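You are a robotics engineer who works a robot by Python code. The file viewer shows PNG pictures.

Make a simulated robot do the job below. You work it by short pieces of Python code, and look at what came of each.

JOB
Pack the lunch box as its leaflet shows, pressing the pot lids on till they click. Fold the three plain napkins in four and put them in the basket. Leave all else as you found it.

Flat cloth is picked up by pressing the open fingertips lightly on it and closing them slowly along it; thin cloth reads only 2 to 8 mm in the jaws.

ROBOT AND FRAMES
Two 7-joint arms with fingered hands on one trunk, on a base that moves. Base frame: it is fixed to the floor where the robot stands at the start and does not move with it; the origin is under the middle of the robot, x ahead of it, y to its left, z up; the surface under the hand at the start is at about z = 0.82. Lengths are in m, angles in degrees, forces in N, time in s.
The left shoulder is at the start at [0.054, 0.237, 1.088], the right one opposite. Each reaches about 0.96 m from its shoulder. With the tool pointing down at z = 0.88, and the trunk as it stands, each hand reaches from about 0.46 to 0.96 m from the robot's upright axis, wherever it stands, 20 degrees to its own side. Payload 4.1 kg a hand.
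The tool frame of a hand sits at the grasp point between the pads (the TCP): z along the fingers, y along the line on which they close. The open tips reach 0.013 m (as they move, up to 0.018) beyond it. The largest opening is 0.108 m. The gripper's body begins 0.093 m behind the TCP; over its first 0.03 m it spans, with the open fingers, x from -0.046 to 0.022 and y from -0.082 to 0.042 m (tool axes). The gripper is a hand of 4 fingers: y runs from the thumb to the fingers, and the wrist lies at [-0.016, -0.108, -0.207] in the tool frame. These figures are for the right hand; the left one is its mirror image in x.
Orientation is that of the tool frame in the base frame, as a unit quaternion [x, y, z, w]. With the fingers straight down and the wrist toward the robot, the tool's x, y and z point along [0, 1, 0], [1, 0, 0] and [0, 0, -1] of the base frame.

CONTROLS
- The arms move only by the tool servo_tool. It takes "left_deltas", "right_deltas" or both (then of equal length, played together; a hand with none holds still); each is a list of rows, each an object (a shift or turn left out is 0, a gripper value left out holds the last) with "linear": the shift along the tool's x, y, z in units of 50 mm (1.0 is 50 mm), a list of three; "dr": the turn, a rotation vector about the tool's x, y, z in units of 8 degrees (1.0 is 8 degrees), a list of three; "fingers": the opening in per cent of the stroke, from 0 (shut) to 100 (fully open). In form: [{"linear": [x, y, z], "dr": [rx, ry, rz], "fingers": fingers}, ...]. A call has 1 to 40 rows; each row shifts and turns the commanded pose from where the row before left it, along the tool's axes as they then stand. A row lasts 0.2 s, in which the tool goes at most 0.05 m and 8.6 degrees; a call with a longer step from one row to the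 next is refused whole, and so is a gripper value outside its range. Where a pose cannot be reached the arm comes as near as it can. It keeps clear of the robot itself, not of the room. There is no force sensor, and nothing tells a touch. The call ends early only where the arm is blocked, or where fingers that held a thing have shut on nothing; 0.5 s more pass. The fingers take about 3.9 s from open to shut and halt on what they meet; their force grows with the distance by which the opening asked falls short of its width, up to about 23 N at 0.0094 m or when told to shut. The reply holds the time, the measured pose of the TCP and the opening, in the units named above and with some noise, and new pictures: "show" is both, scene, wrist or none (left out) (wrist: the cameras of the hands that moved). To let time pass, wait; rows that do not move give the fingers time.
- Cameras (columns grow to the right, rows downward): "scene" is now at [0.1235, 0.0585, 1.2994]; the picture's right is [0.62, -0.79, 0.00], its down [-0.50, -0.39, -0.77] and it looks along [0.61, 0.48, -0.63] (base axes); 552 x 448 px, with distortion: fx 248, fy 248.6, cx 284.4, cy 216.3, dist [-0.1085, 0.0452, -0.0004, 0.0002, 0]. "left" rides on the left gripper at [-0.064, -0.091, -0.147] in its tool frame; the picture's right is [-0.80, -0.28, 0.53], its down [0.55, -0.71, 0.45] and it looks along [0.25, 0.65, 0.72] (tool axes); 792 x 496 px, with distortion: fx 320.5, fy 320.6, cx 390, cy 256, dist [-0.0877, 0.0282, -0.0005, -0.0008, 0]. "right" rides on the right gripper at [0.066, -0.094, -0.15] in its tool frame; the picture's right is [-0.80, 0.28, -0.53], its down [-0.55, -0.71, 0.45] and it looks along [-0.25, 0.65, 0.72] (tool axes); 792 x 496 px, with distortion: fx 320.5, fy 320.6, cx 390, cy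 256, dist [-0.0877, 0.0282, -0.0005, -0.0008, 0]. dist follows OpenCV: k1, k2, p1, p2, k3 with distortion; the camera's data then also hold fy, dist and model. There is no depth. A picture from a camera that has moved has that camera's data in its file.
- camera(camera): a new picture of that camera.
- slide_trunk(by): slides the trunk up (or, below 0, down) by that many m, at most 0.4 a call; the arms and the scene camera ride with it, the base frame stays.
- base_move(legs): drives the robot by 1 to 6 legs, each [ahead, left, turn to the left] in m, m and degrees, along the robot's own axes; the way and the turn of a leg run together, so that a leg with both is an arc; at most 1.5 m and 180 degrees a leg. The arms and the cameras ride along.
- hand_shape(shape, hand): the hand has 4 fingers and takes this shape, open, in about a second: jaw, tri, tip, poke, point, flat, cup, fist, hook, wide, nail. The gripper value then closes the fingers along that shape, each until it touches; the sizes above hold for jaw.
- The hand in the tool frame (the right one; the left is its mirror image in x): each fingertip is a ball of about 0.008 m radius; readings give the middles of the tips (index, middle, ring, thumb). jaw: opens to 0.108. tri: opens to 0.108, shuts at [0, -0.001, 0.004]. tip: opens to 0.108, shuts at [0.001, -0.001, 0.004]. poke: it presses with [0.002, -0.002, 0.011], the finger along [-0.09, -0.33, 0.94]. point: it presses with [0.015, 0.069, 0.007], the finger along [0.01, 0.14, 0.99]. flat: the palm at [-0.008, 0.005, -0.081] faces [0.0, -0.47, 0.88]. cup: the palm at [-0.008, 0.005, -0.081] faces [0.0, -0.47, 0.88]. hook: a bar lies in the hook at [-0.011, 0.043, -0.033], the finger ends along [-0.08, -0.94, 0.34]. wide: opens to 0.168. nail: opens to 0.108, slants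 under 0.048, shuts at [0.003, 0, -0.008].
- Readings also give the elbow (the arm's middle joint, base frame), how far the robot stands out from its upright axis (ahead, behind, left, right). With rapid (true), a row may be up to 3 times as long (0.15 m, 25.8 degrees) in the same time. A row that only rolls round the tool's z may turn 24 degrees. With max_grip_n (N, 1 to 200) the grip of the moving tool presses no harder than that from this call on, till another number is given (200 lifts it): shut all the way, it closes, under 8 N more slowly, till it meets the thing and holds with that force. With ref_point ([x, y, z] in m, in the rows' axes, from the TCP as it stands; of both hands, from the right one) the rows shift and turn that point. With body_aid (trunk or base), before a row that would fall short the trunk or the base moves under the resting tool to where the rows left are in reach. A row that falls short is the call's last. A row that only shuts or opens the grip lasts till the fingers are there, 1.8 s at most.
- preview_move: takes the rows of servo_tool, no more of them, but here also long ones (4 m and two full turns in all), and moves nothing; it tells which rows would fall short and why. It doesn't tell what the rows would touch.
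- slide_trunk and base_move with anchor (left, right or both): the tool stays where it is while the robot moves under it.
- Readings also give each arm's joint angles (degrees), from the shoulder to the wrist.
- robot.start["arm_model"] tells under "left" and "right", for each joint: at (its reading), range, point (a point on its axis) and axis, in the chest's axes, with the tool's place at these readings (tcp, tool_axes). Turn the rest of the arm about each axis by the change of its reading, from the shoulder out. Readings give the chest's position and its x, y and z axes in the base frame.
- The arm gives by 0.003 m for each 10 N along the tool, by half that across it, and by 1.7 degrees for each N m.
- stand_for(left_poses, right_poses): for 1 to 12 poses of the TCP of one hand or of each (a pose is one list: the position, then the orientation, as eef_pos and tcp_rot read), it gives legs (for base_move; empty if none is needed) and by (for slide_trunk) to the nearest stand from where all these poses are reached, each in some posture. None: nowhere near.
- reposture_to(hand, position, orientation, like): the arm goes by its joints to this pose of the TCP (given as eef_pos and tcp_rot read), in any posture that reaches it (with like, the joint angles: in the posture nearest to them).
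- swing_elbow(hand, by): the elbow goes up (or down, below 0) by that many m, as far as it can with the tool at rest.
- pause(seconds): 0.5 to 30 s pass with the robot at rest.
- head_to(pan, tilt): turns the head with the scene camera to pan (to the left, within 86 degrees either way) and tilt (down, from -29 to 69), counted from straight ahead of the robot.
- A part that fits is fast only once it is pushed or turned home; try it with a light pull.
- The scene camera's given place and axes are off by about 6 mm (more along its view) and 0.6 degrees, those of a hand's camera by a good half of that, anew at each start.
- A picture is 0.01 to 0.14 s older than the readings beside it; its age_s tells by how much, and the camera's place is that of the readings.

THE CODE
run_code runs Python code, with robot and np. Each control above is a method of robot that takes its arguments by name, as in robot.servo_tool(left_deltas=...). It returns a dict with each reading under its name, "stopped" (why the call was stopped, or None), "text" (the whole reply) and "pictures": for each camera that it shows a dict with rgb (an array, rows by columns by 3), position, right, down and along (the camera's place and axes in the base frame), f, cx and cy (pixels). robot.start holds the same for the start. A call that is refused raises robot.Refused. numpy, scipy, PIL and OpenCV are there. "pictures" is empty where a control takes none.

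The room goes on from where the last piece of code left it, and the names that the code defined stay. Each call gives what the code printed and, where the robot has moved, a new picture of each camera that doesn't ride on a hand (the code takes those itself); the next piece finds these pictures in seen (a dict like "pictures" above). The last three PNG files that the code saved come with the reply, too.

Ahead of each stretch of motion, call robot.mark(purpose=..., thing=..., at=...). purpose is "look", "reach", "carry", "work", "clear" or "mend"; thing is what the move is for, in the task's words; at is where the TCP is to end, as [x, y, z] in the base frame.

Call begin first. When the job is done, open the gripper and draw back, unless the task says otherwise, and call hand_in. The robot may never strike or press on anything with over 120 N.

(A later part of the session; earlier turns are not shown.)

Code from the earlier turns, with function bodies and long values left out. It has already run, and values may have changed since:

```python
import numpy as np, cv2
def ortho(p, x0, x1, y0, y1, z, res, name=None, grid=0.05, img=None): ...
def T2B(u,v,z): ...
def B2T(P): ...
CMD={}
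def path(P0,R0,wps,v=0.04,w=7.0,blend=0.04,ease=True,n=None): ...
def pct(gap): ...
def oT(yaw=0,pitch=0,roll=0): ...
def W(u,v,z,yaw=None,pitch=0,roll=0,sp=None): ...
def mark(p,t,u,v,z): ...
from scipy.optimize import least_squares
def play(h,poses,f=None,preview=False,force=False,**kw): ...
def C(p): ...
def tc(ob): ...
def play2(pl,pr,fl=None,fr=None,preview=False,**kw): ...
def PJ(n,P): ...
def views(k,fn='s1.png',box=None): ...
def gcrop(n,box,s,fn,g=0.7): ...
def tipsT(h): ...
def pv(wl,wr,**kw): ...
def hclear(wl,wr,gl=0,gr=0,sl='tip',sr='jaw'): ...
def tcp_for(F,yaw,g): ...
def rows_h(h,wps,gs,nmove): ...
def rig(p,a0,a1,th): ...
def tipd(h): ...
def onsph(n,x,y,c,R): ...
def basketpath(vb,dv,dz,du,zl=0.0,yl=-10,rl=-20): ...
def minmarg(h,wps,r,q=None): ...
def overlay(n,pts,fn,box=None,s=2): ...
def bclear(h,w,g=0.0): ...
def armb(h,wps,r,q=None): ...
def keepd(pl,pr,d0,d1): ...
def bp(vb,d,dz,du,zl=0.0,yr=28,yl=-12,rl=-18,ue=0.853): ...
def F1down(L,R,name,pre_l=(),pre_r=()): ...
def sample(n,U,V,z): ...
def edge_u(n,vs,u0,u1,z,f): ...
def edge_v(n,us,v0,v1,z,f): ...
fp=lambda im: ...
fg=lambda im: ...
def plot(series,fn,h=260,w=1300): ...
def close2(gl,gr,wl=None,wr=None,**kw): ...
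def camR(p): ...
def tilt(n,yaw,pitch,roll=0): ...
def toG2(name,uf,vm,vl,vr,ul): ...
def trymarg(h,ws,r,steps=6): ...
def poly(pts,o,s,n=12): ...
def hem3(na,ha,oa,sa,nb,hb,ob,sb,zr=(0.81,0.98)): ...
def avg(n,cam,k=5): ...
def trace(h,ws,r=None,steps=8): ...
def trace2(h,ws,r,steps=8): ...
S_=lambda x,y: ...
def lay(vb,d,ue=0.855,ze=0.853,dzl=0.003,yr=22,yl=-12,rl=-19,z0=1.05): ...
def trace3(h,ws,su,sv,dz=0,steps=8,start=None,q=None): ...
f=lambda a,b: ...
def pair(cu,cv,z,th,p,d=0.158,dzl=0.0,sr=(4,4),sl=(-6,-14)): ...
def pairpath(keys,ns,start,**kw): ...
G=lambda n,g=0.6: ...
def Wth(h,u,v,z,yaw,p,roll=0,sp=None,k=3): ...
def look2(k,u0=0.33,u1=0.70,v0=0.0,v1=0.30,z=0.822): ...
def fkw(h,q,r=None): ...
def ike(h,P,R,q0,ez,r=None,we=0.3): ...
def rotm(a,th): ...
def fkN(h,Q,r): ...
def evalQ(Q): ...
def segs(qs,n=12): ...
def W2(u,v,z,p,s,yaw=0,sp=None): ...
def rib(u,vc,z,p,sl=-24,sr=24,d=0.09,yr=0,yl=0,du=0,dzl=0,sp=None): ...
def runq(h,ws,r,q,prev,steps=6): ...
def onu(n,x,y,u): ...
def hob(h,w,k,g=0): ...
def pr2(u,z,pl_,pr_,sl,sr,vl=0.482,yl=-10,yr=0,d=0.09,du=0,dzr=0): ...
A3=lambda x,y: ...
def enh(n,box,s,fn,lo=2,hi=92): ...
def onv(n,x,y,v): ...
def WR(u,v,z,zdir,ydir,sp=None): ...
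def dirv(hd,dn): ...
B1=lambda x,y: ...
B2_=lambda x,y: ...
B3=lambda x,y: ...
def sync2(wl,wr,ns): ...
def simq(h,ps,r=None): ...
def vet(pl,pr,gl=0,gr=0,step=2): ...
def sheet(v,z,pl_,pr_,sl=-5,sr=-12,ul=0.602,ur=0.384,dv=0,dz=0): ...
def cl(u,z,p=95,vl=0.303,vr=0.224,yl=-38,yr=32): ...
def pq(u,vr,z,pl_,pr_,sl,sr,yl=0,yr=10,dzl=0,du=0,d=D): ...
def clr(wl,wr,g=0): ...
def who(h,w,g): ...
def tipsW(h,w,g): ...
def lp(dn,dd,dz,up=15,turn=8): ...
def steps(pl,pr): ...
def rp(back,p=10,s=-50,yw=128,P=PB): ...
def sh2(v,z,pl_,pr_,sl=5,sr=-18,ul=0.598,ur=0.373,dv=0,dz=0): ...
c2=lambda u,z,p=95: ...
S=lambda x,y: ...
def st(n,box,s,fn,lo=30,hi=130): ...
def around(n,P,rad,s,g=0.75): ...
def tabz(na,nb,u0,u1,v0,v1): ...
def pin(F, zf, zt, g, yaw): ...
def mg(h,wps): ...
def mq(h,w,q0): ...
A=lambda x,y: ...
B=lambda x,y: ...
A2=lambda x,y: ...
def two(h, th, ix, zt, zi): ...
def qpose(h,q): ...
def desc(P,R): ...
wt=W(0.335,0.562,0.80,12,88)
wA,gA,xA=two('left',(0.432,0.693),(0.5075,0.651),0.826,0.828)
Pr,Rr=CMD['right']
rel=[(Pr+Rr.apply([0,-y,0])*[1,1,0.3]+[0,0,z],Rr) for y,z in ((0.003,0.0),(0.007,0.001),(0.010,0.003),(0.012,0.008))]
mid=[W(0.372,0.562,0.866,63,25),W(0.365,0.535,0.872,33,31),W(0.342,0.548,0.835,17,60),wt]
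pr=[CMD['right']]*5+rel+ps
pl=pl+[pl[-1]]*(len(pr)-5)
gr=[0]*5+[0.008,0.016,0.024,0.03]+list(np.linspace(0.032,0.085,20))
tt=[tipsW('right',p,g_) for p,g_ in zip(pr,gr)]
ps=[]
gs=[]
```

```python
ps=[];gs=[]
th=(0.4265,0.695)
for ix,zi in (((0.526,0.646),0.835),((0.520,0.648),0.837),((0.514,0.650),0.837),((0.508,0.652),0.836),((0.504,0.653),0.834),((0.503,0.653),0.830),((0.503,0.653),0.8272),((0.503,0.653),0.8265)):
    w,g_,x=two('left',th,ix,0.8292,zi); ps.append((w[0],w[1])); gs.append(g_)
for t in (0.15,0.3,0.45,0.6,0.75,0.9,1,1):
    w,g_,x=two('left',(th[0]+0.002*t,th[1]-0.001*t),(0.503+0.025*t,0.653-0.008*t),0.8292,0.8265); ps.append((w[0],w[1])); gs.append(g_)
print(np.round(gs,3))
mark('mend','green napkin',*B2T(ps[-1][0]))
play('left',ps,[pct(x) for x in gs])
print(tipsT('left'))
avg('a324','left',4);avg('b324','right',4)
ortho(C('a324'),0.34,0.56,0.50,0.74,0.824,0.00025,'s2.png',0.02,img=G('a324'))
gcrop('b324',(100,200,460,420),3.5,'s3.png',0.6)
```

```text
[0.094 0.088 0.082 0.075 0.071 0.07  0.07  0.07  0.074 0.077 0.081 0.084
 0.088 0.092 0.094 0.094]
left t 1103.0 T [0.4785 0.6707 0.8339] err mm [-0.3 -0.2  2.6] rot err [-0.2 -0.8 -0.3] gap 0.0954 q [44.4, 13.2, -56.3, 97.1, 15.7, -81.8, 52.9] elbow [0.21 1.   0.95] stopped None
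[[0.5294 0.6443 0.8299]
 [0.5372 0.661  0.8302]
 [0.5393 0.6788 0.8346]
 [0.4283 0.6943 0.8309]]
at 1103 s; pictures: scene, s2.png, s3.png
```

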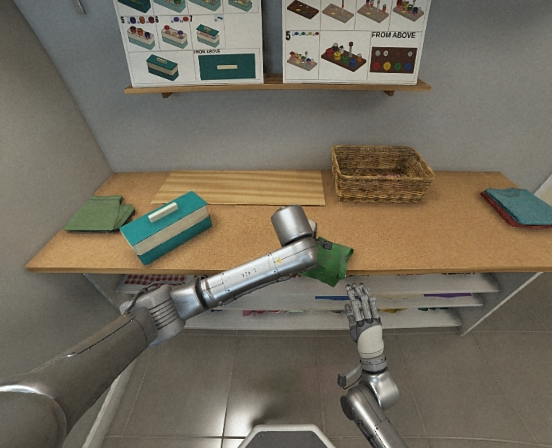

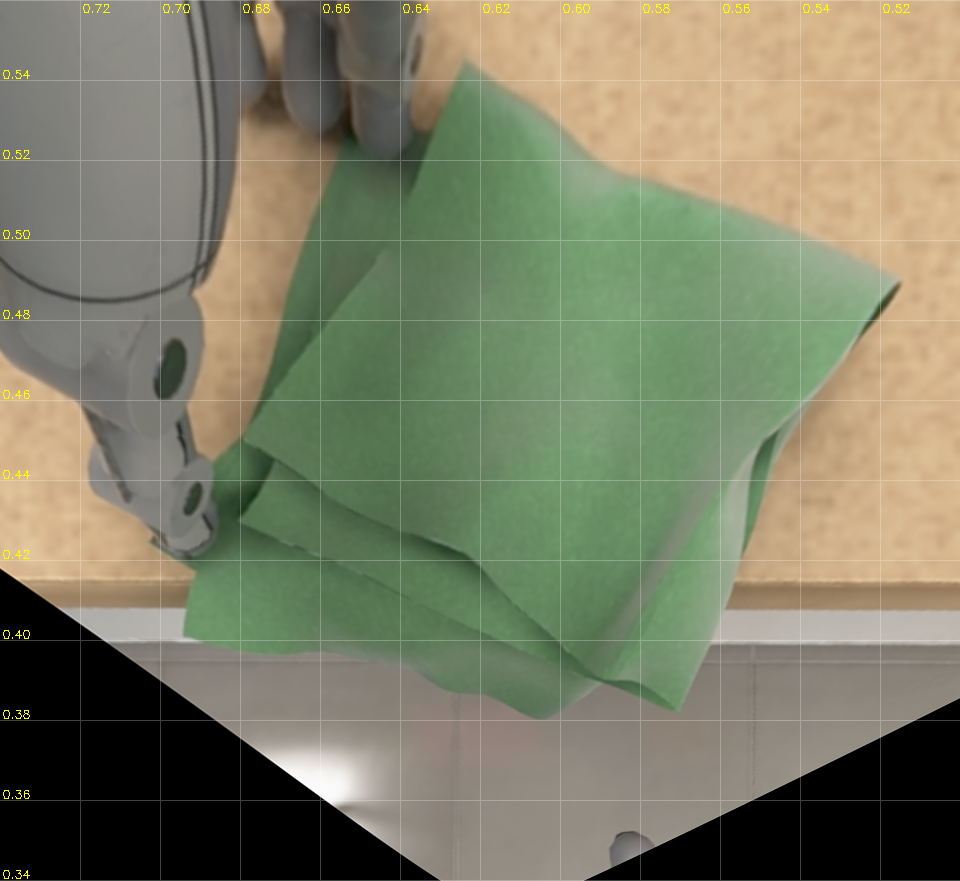

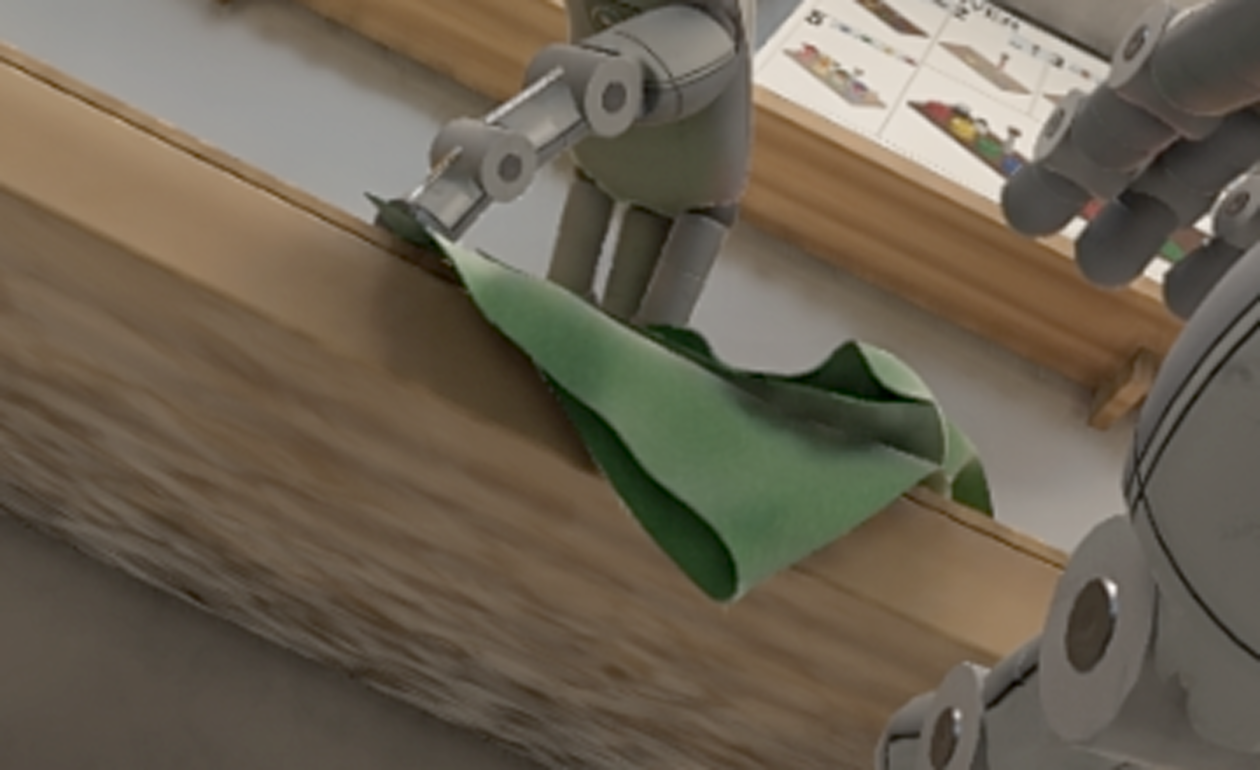

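```python
def two(h,th,ix,zt,zi,roll=0):
    d=np.array([ix[0]-th[0],ix[1]-th[1],zi-zt]); L=np.linalg.norm(d); s=-1 if h=='left' else 1
    g_=L-0.017
    for _ in range(4):
        I=np.array([s*0.009,0.008+g_/2,np.interp(g_,[0.07,0.108],[0.0052,0.004])]); Tm=np.array([s*(0.001-0.074*g_),-0.008-g_/2,np.interp(g_,[0.07,0.108],[0.0032,0.002])])
        g_+=L-np.linalg.norm(I-Tm)
    f=lambda x: (oT(x[0],x[1],roll).apply(I-Tm)-(T2B(*d)-T2B(0,0,0)))*100
    x=least_squares(f,[np.degrees(np.arctan2(d[1],d[0])),0]).x; R=oT(x[0],x[1],roll)
    return (T2B(th[0],th[1],zt)-R.apply(Tm),R,None),g_,x
for roll in (-10,10):
    w,g_,x=two('left',(0.428,0.694),(0.484,0.638),0.8295,0.830,roll); print(roll,g_,x,tipsW('left',w,g_).round(3),hclear(w,CMD['right'],g_,0.085,'jaw','jaw'))
```

```text
-10 0.06216321409935413 [-35.76749692   0.20962166] [[0.484 0.638 0.831]
 [0.495 0.653 0.828]
 [0.506 0.668 0.829]
 [0.427 0.695 0.83 ]] (0.131, 12, 16)
10 0.06216321409935413 [-35.63823181   3.46624632] [[0.484 0.638 0.831]
 [0.495 0.653 0.834]
 [0.504 0.667 0.842]
 [0.427 0.695 0.83 ]] (0.105, 0, 14)
at 1103 s; pictures: none, as the robot has not moved
```

```python
ps=[];gs=[]
th=(0.4283,0.6943)
seq=[((0.529,0.646),0.838,1),((0.524,0.648),0.847,2),((0.516,0.647),0.853,3.5),((0.506,0.644),0.855,5),((0.496,0.641),0.854,6.5),((0.488,0.639),0.849,8),((0.485,0.638),0.841,8),((0.484,0.638),0.834,8),((0.484,0.638),0.8305,8),((0.484,0.638),0.830,8)]
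seq+=[((0.484-0.022*t,0.638+0.002*t),0.830,8) for t in (0.17,0.34,0.5,0.67,0.84,1,1)]
for ix,zi,ro in seq:
    w,g_,x=two('left',th,ix,0.8297,zi,ro); ps.append((w[0],w[1])); gs.append(g_)
print(np.round(gs,3),x); pr=[CMD['right']]*len(ps); print(steps(ps,pr)); vet(ps,pr,0.06,0.085,2)
mark('work','green napkin',*B2T(ps[-1][0]))
play('left',ps,[pct(x) for x in gs])
print(tipsT('left'))
avg('a325','left',4);avg('b325','right',4)
ortho(C('a325'),0.34,0.56,0.50,0.74,0.826,0.00025,'s2.png',0.02,img=G('a325'))
gcrop('b325',(100,200,460,420),3.5,'s3.png',0.6)
```

```text
[0.095 0.091 0.085 0.079 0.072 0.067 0.064 0.062 0.062 0.062 0.059 0.057
 0.054 0.051 0.049 0.047 0.047] [-47.69821751   3.56784928]
[(np.float64(0.006), np.float64(5.9)), (np.float64(0.0), np.float64(0.0))]
marg 35 36 err 0.0 0.0 arm-arm 0.095 {'table': 0.002} d 0.159 0.185 qL [ 48.  24. -66. 106.  24. -67.  35.] qR [-17.  13. -29.  95.  18.  53. -17.]
left t 1106.9 T [0.4471 0.6685 0.8358] err mm [ 0.2 -0.6  1.3] rot err [ 0.2  0.  -0. ] gap 0.0461 q [48.1, 23.2, -65.7, 106.2, 24.0, -68.2, 35.1] elbow [0.23 1.06 0.98] stopped None
[[0.462  0.6392 0.8319]
 [0.4757 0.6515 0.8351]
 [0.4892 0.6635 0.8422]
 [0.4295 0.692  0.8309]]
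at 1107 s; pictures: scene, s2.png, s3.png
```

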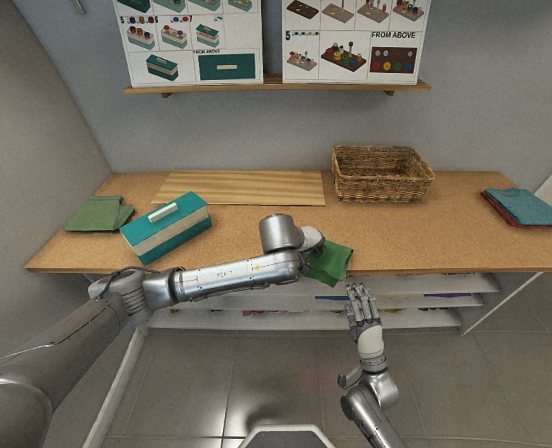

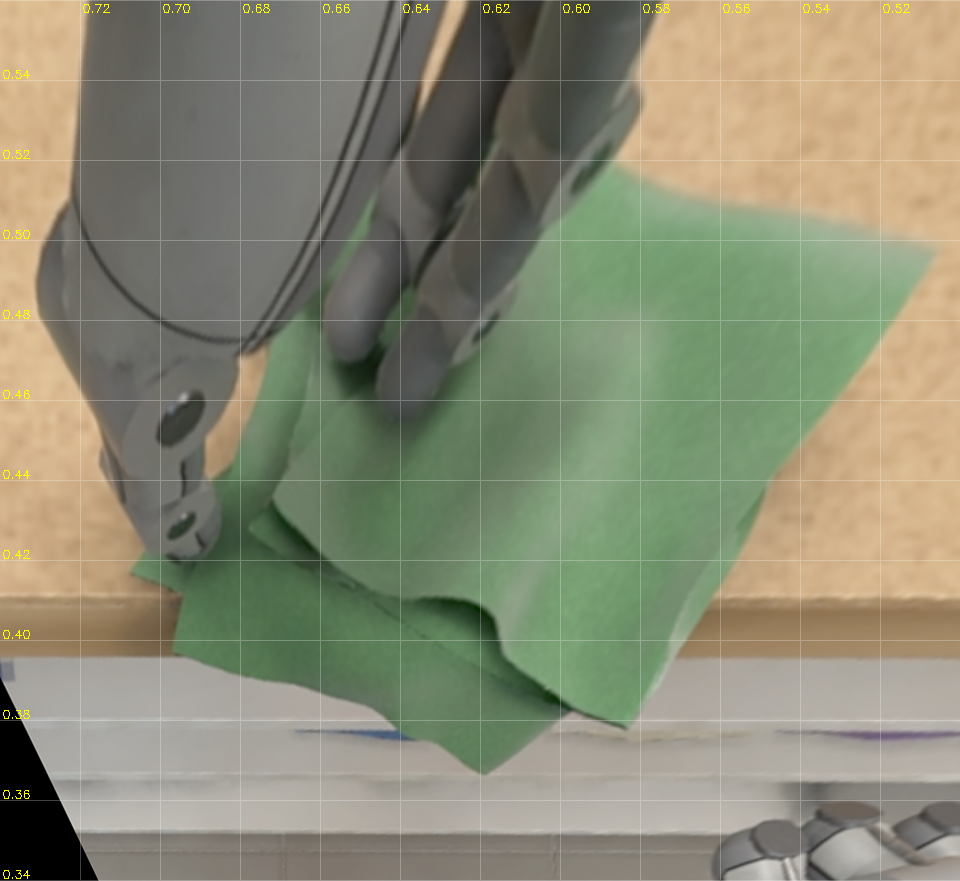

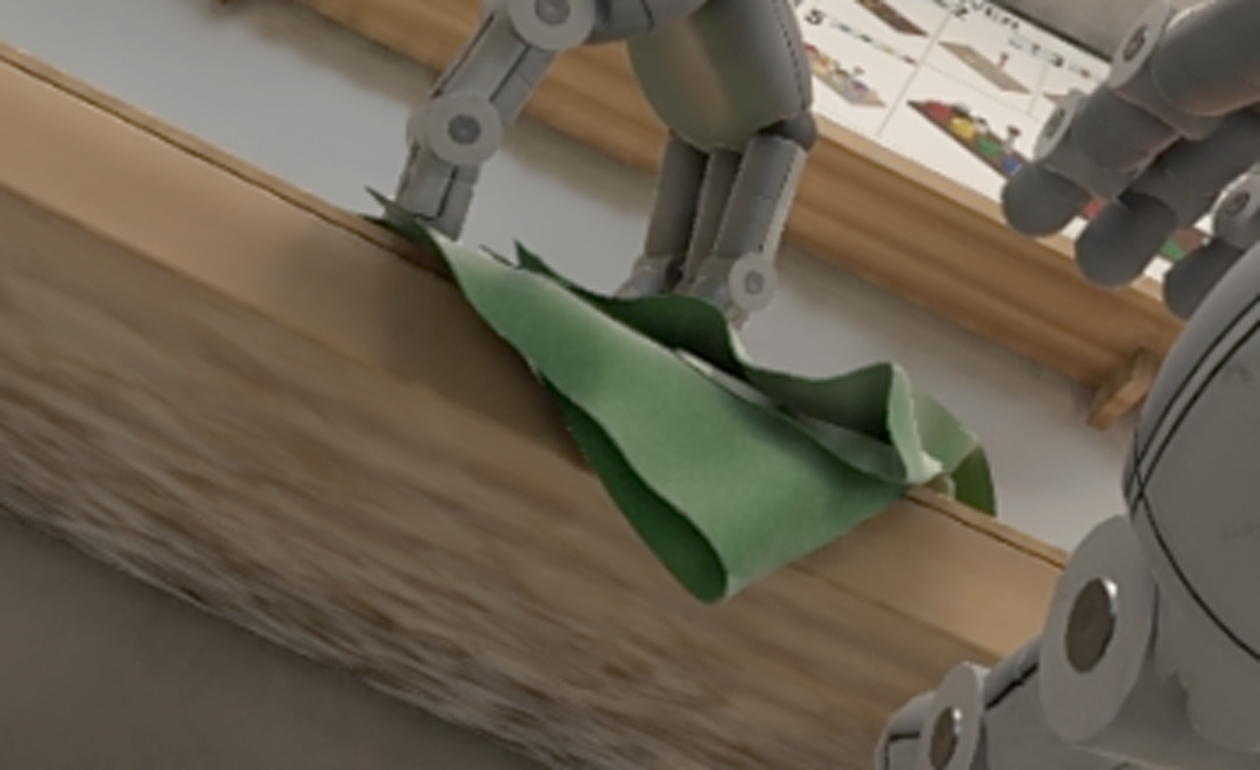

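```python
Bp=lambda x,y:('b325',100+(x+.5)/3.5-.5,200+(y+.5)/3.5-.5)
def Ao(n,x,y,u1=0.56,v1=0.74,z=0.826,res=0.00025):
    p=PJ(n,[u1-y*res,v1-x*res,z])[0]; return (n,p[0],p[1])
for nm,a,b in [('OT',(272,497),(518,240)),('IT',(248,527),(480,245)),('IB',(173,652),(367,187)),('OB',(131,573),(357,214)),('botfold',(485,775),(724,598)),('topfold',(627,728),(907,482)),('wave',(490,610),(722,303))]:
    print(nm,end=' '); tc([Ao('a325',*a),Bp(*b)])
gcrop('a325',(380,150,720,470),3.5,'s1.png',0.6)
```

```text
OT [0.4276 0.6732 0.8356] [array([0. , 0.2]), array([0.1, 0. ])]
IT [0.4255 0.6787 0.8292] [array([0. , 0.9]), array([0.6, 0.2])]
IB [0.4013 0.6975 0.8184] [array([0.1, 0.6]), array([0.4, 0.2])]
OB [0.4213 0.7064 0.8207] [array([-0.3, -3.3]), array([-2., -1.])]
botfold [0.3871 0.5918 0.7697] [array([-0. ,  0.1]), array([ 0.1, -0. ])]
topfold [0.3874 0.5687 0.8052] [array([-0.2,  0.6]), array([ 0.6, -0.1])]
wave [0.4037 0.6205 0.8318] [array([-0. ,  0.3]), array([0.2, 0. ])]
at 1107 s; pictures: s1.png
```

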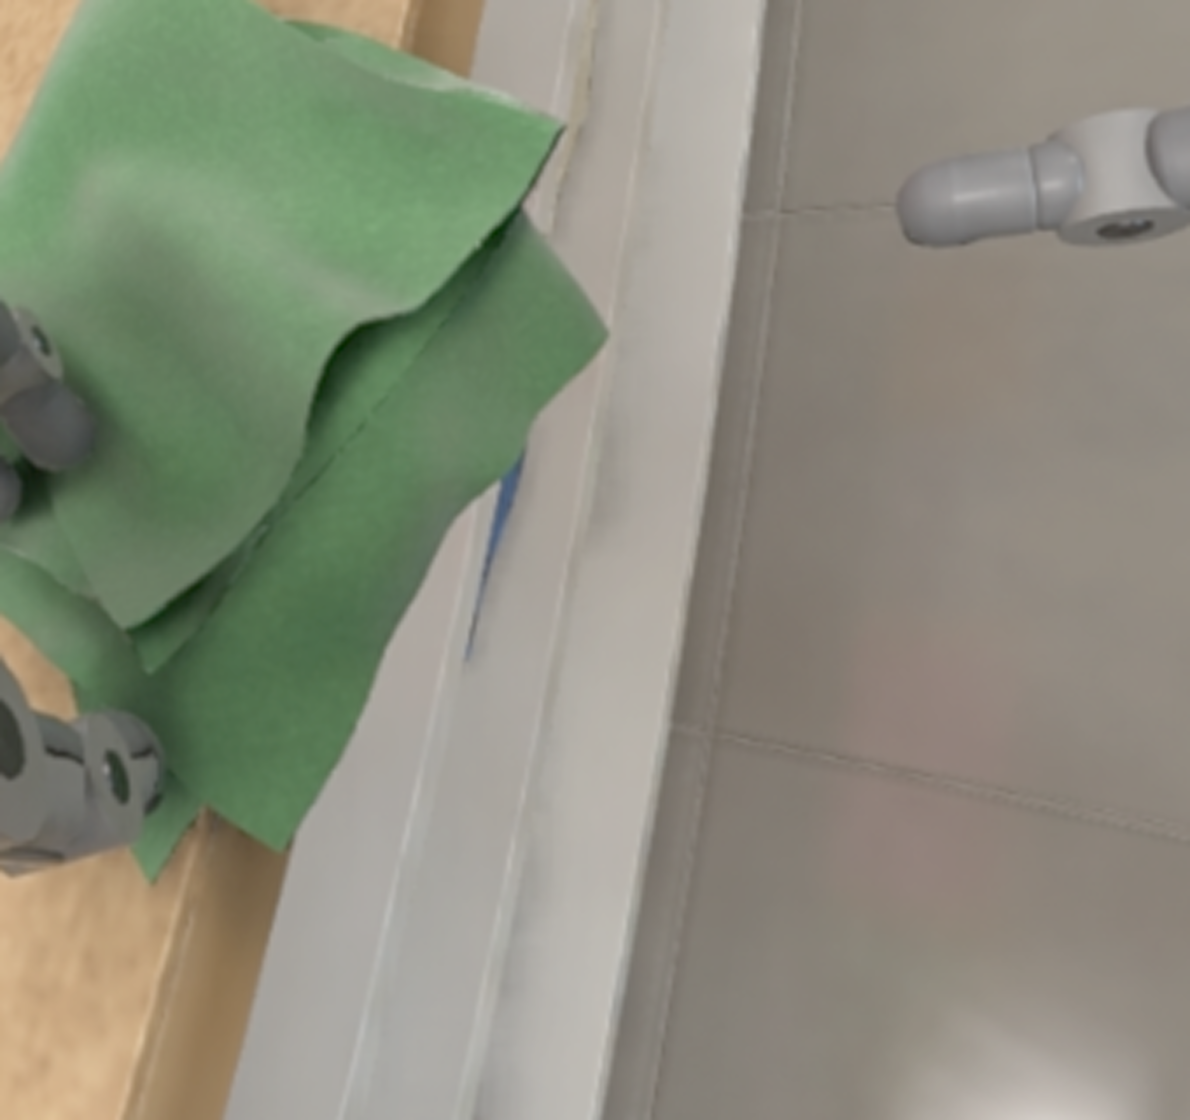

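```python
def byix(ix,zi,g_,yaw,p,roll=0):
    R=oT(yaw,p,roll); return (T2B(ix[0],ix[1],zi)-R.apply([0.009,0.008+g_/2,0.0045]),R,None)
yr_,pp=10,84
KR=[byix((0.385,0.580),0.858,0.10,yr_,pp),byix((0.432,0.581),0.856,0.10,yr_,pp),byix((0.445,0.581),0.843,0.10,yr_,pp),byix((0.445,0.581),0.8305,0.10,yr_,pp),byix((0.423,0.591),0.8305,0.10,yr_,pp)]
for k in KR: print(B2T(k[0]).round(3),tipsW('right',k,0.1)[[1,2,3]].round(3).tolist(),hob('right',k,'table',0.1),hclear(CMD['left'],k,0.046,0.1,'jaw','jaw'))
KL=[CMD['left']+(None,)]*4
w,gL,x=two('left',(0.4285,0.693),(0.451,0.651),0.8297,0.830,8); print(gL,x); KL.append(w)
ns=[4,4,2,3,6]
pl,pr=sync2(KL,KR,ns)
pl+= [pl[-1]]; pr+=[pr[-1]]
gl=[0.047]*13+list(np.linspace(0.047,gL,7)[1:])+[gL]; gr=[0.09,0.095]+[0.10]*18
print(steps(pl,pr)); vet(pl,pr,0.04,0.1,1)
play2(pl,pr,[pct(x) for x in gl],[pct(x) for x in gr],preview=True)
```

```text
[0.376 0.569 0.801] [[0.388, 0.561, 0.858], [0.387, 0.543, 0.858], [0.374, 0.562, 0.742]] 0.039 (0.074, 14, 16)
[0.423 0.57  0.799] [[0.435, 0.562, 0.856], [0.434, 0.544, 0.856], [0.421, 0.563, 0.74]] 0.03 (0.036, 14, 16)
[0.436 0.57  0.786] [[0.448, 0.562, 0.843], [0.447, 0.544, 0.843], [0.434, 0.563, 0.727]] 0.017 (0.032, 14, 16)
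[0.436 0.57  0.773] [[0.448, 0.562, 0.831], [0.447, 0.544, 0.831], [0.434, 0.563, 0.714]] 0.004 (0.037, 15, 16)
[0.414 0.58  0.773] [[0.426, 0.572, 0.831], [0.425, 0.554, 0.831], [0.412, 0.573, 0.714]] 0.004 (0.042, 15, 16)
0.03048819072851701 [-49.21502775   4.61183858]
[(np.float64(0.002), np.float64(0.3)), (np.float64(0.013), np.float64(1.1))]
marg 36 31 err 0.0 0.0 arm-arm 0.032 {'table': 0.002} d 0.108 0.15 qL [ 47.  25. -66. 108.  24. -66.  34.] qR [ -8.   8. -27.  85.  21.  49. -19.]
['every row is in reach', 'left fingertips at the last pose, as now bent (base frame): [[0.347, 0.71, 0.83], [0.358, 0.725, 0.834], [0.37, 0.738, 0.84], [0.305, 0.761, 0.83]]']
at 1107 s; pictures: scene
```

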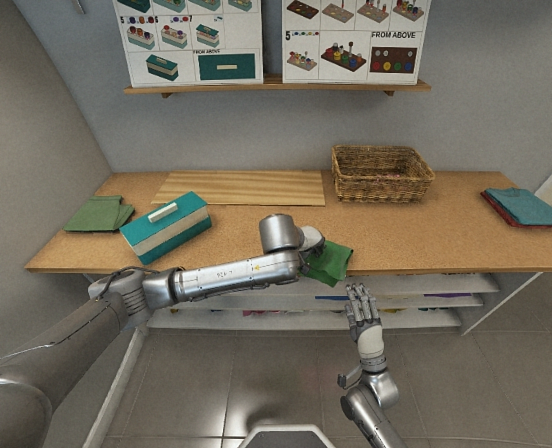

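```python
KR[3]=byix((0.445,0.581),0.8292,0.10,yr_,pp); KR[4]=byix((0.423,0.591),0.8292,0.10,yr_,pp)
pl,pr=sync2(KL,KR,ns); pl+= [pl[-1]]; pr+=[pr[-1]]
mark('work','green napkin',*B2T(KR[4][0]))
play2(pl,pr,[pct(x) for x in gl],[pct(x) for x in gr])
print(tipsT('left'),tipsT('right'))
avg('a326','left',4);avg('b326','right',4)
gcrop('a326',(360,130,720,470),3.3,'s1.png',0.6)
gcrop('b326',(60,160,460,420),3.2,'s3.png',0.6)
ortho(C('a326'),0.34,0.56,0.50,0.74,0.826,0.00025,'s2.png',0.02,img=G('a326'))
```

```text
left t 1111.6 T [0.4422 0.6748 0.8358] err mm [0.2 0.4 1.3] rot err [-0.3 -0.2 -0.1] gap 0.0204 q [46.9, 24.8, -65.6, 108.0, 23.6, -66.1, 33.9] elbow [0.22 1.07 0.98] stopped None
right t 1111.6 T [0.4143 0.5799 0.7724] err mm [ 0.1 -0.4  0.4] rot err [0.4 0.1 0.1] gap 0.1 q [-8.0, 7.5, -26.1, 84.7, 20.1, 48.7, -18.3] elbow [-0.1   0.46  0.82] stopped None
[[0.4472 0.6581 0.8312]
 [0.4629 0.6671 0.8349]
 [0.4729 0.6811 0.8407]
 [0.4326 0.6852 0.8333]] [[0.4232 0.5898 0.8287]
 [0.4258 0.5715 0.8293]
 [0.4261 0.5532 0.8303]
 [0.4127 0.5732 0.714 ]]
at 1112 s; pictures: scene, s1.png, s3.png, s2.png
```

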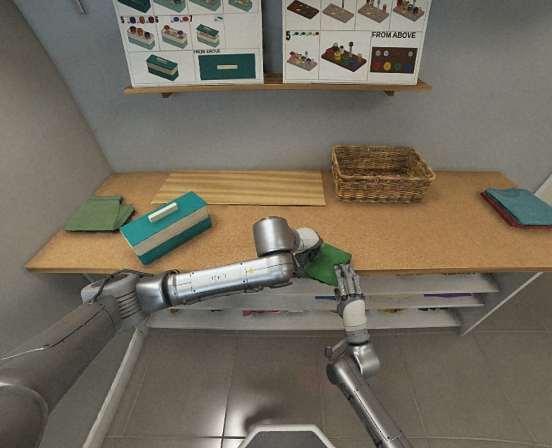

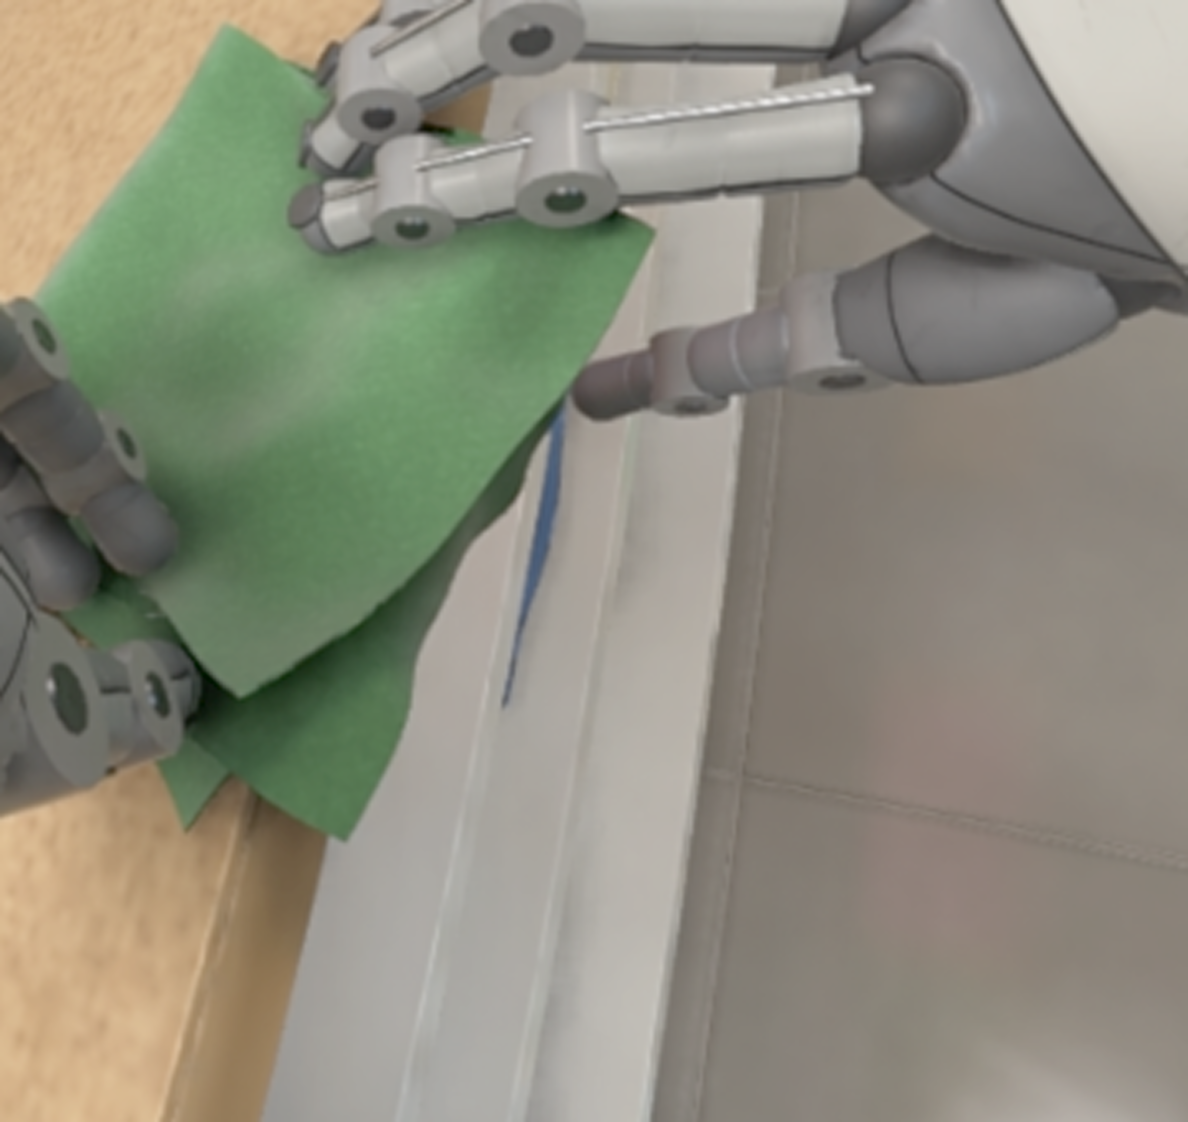

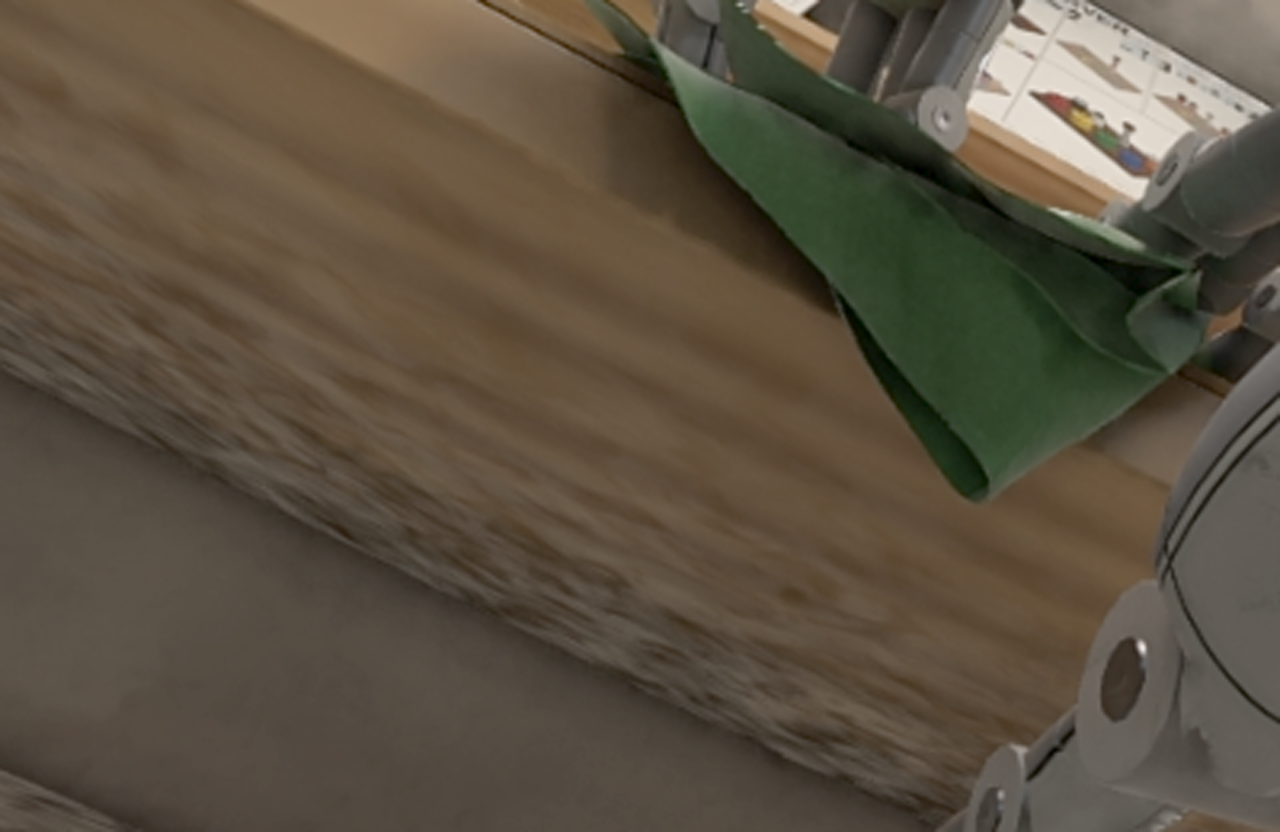

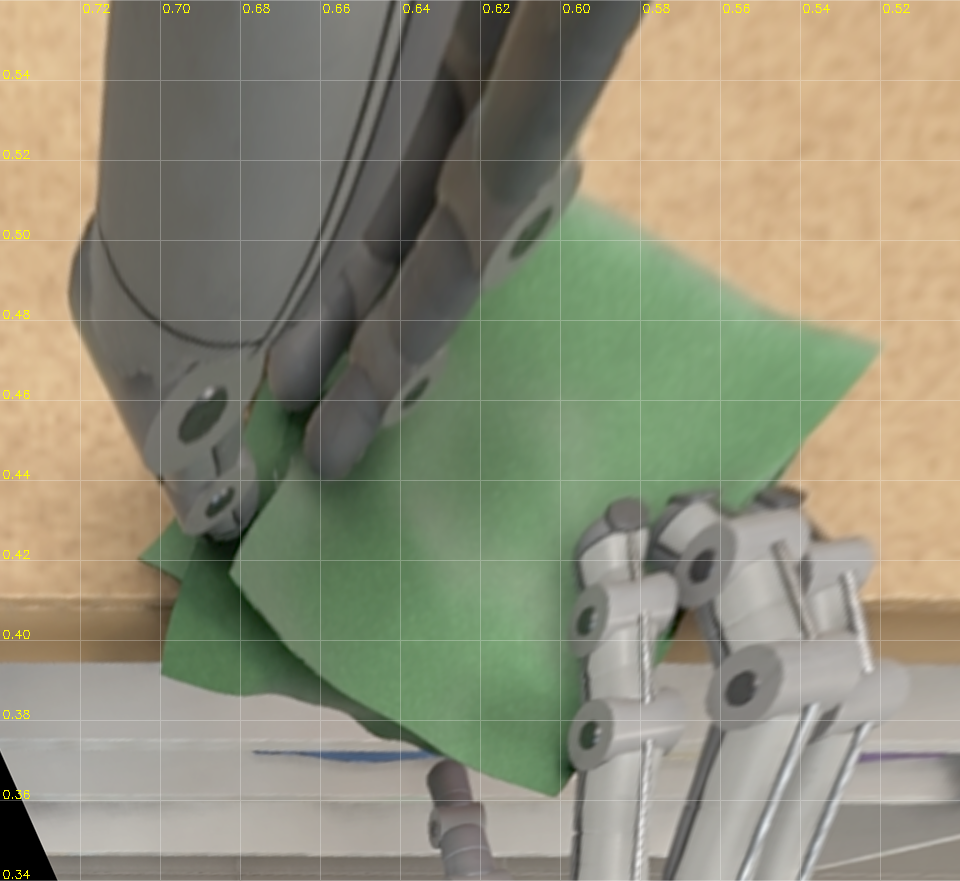

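```python
def byth(h,th,g_,yaw,p,roll=0):
    R=oT(yaw,p,roll); s=-1 if h=='left' else 1
    return (T2B(*th)-R.apply([s*(0.001-0.074*g_),-0.0085-g_/2,0.003]),R,None)
seq=[((0.411,0.578,0.728),0.10,84),((0.407,0.599,0.745),0.084,86),((0.403,0.604,0.762),0.067,88),((0.393,0.603,0.781),0.048,90),((0.388,0.601,0.798),0.031,90)]
KR=[byth('right',t,g_,8,p) for t,g_,p in seq]; ns=[2,4,4,4,4]
for k,(t,g_,p) in zip(KR,seq): print(tipsW('right',k,g_)[[0,3]].round(3).tolist(),hob('right',k,'table',g_),hclear(CMD['left'],k,0.02,g_,'jaw','jaw'))
pl,pr=sync2([CMD['left']+(None,)]*5,KR,ns)
gr=np.interp(np.arange(1,19),np.r_[0,np.cumsum(ns)],[0.10]+[s[1] for s in seq])
print(steps(pl,pr)); aa,ob=vet(pl,pr,0.02,0.06,2)
mark('reach','green napkin',*B2T(KR[-1][0]))
play('right',pr,[pct(x) for x in gr])
print(tipsT('right'))
avg('a327','left',4);avg('b327','right',4)
gcrop('a327',(360,130,720,470),3.3,'s1.png',0.6)
gcrop('b327',(140,180,460,420),4,'s3.png',0.55)
```

```text
[[0.422, 0.595, 0.844], [0.411, 0.578, 0.728]] 0.017 (0.036, 14, 16)
[[0.413, 0.614, 0.845], [0.407, 0.599, 0.745]] 0.019 (0.031, 14, 16)
[[0.405, 0.617, 0.845], [0.403, 0.604, 0.762]] 0.016 (0.036, 15, 16)
[[0.392, 0.615, 0.846], [0.393, 0.603, 0.78]] 0.014 (0.049, 15, 16)
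[[0.388, 0.611, 0.846], [0.388, 0.601, 0.798]] 0.019 (0.054, 14, 16)
[(np.float64(0.0), np.float64(0.0)), (np.float64(0.009), np.float64(1.0))]
marg 36 27 err 0.0 0.0 arm-arm 0.033 {'table': -0.009} d 0.084 0.111 qL [ 47.  25. -66. 108.  24. -66.  34.] qR [-12.   5. -27.  92.  17.  50. -22.]
right t 1115.8 T [0.3845 0.602  0.8206] err mm [-0.3  0.1 -1.4] rot err [ 0.  -0.   0.1] gap 0.0318 q [-12.2, 4.7, -27.3, 91.8, 16.5, 50.6, -21.7] elbow [-0.13  0.48  0.83] stopped None
[[0.3876 0.61   0.8424]
 [0.3891 0.593  0.8447]
 [0.3879 0.5749 0.8428]
 [0.3889 0.6001 0.7956]]
at 1116 s; pictures: scene, s1.png, s3.png
```

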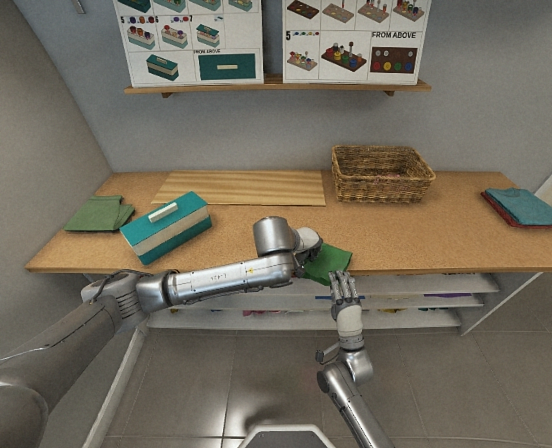

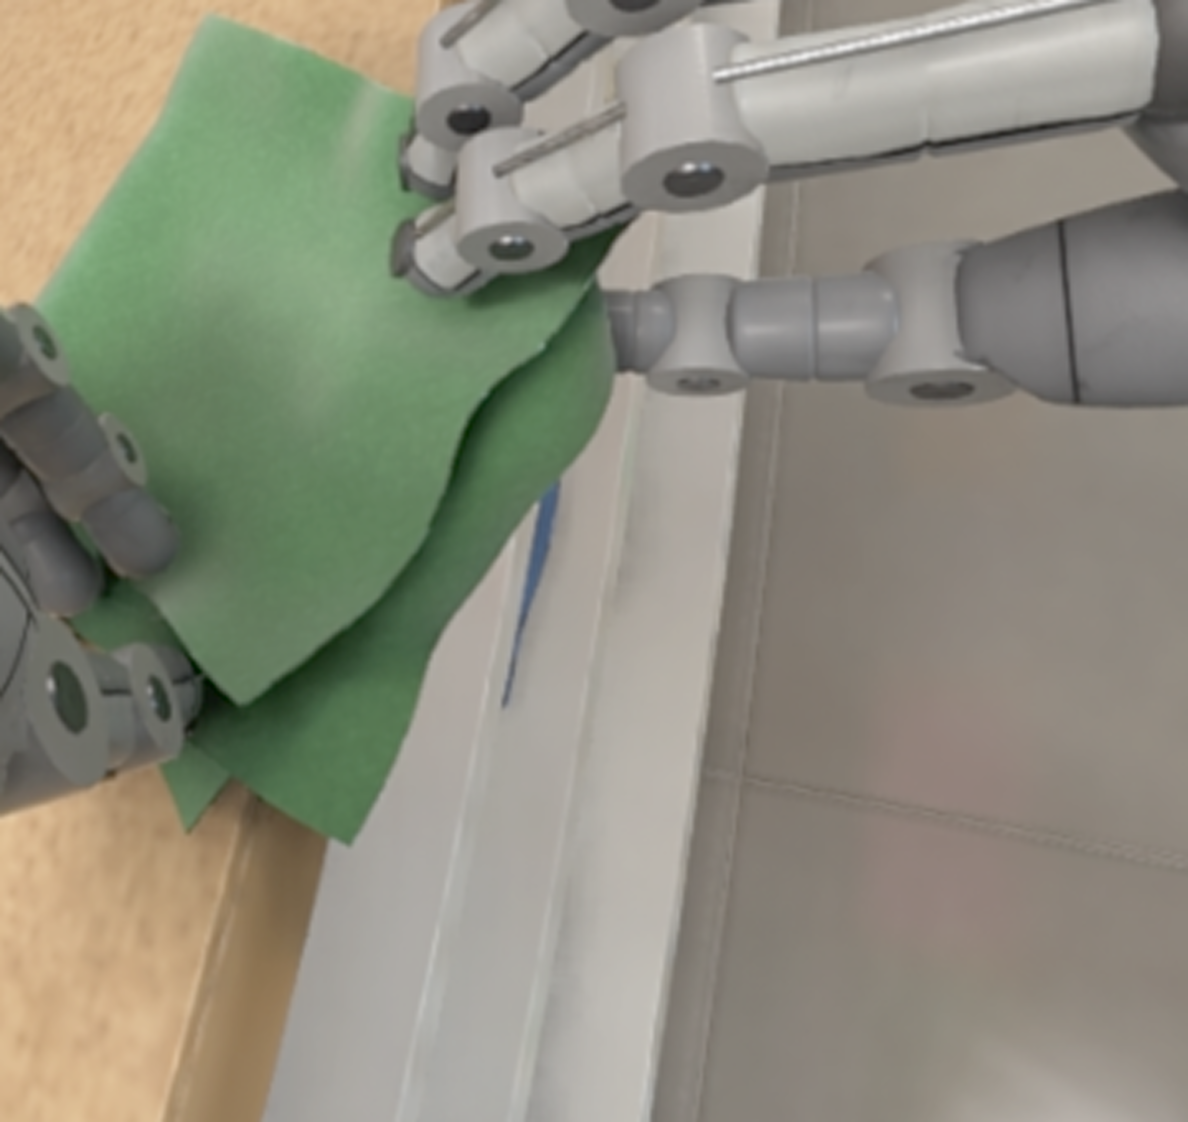

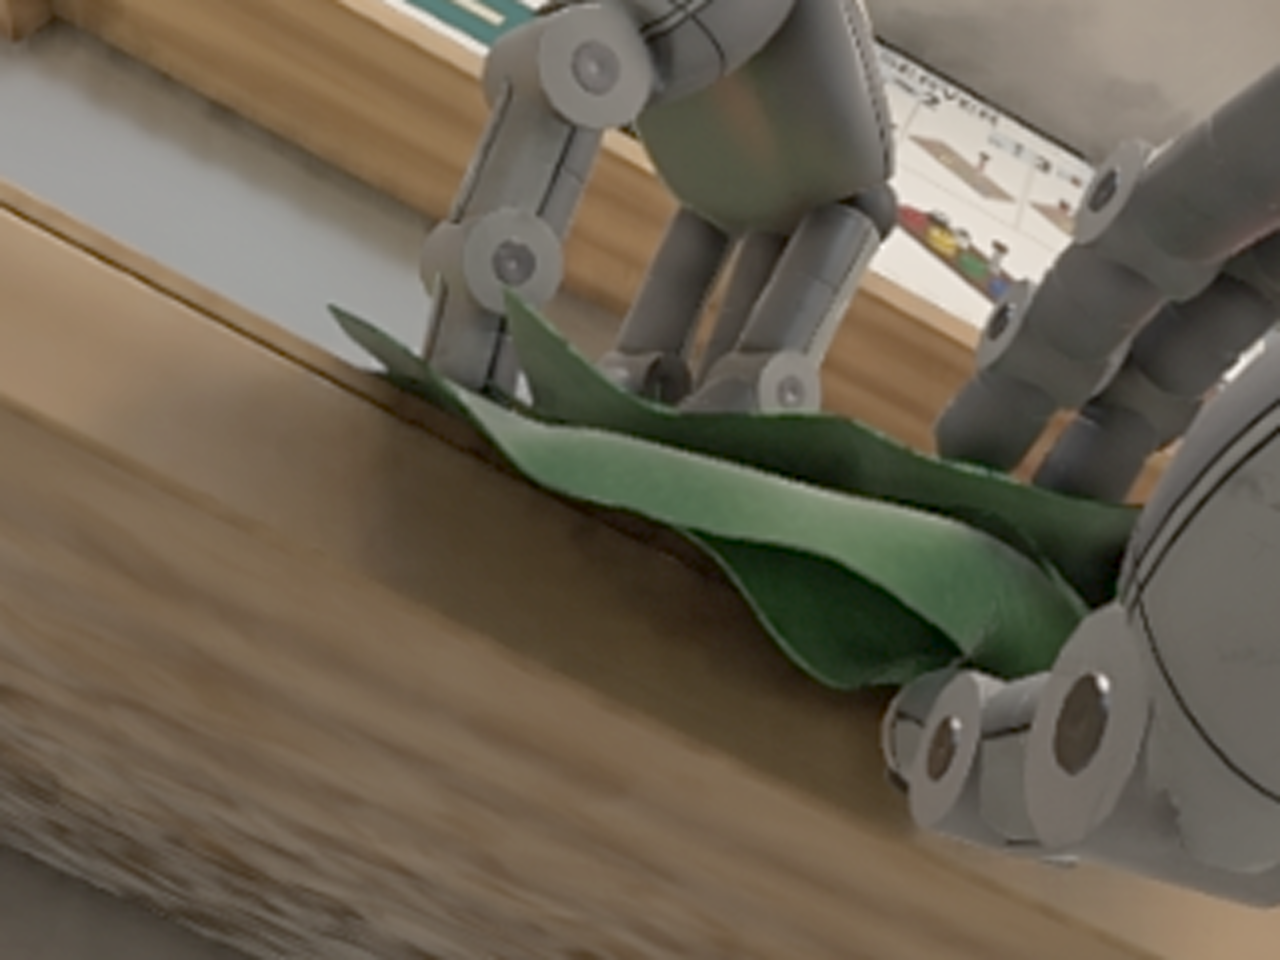

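```python
seq=[((0.381,0.601,0.805),0.028,92),((0.376,0.600,0.813),0.024,93),((0.386,0.599,0.812),0.021,93)]
KR=[byth('right',t,g_,8,p) for t,g_,p in seq]; ns=[2,2,3]
pl,pr=sync2([CMD['left']+(None,)]*3,KR,ns)
gr=[0.031,0.028,0.028,0.024,0.024,0.024,0.021]
mark('reach','green napkin',*B2T(KR[-1][0]))
play('right',pr,[pct(x) for x in gr])
print(tipsT('right'))
avg('a328','left',4);avg('b328','right',4)
gcrop('a328',(360,130,720,470),3.3,'s1.png',0.6)
gcrop('b328',(140,180,460,420),4,'s3.png',0.55)
```

```text
right t 1118.0 T [0.3818 0.5985 0.8303] err mm [-0.1 -0.5 -0.5] rot err [ 0.1  0.1 -0.1] gap 0.022 q [-9.3, 11.9, -34.6, 93.9, 28.2, 55.6, -30.5] elbow [-0.11  0.44  0.83] stopped None
[[0.3839 0.6068 0.8483]
 [0.3864 0.5887 0.8482]
 [0.3842 0.5716 0.8486]
 [0.3871 0.5984 0.8125]]
at 1118 s; pictures: scene, s1.png, s3.png
```

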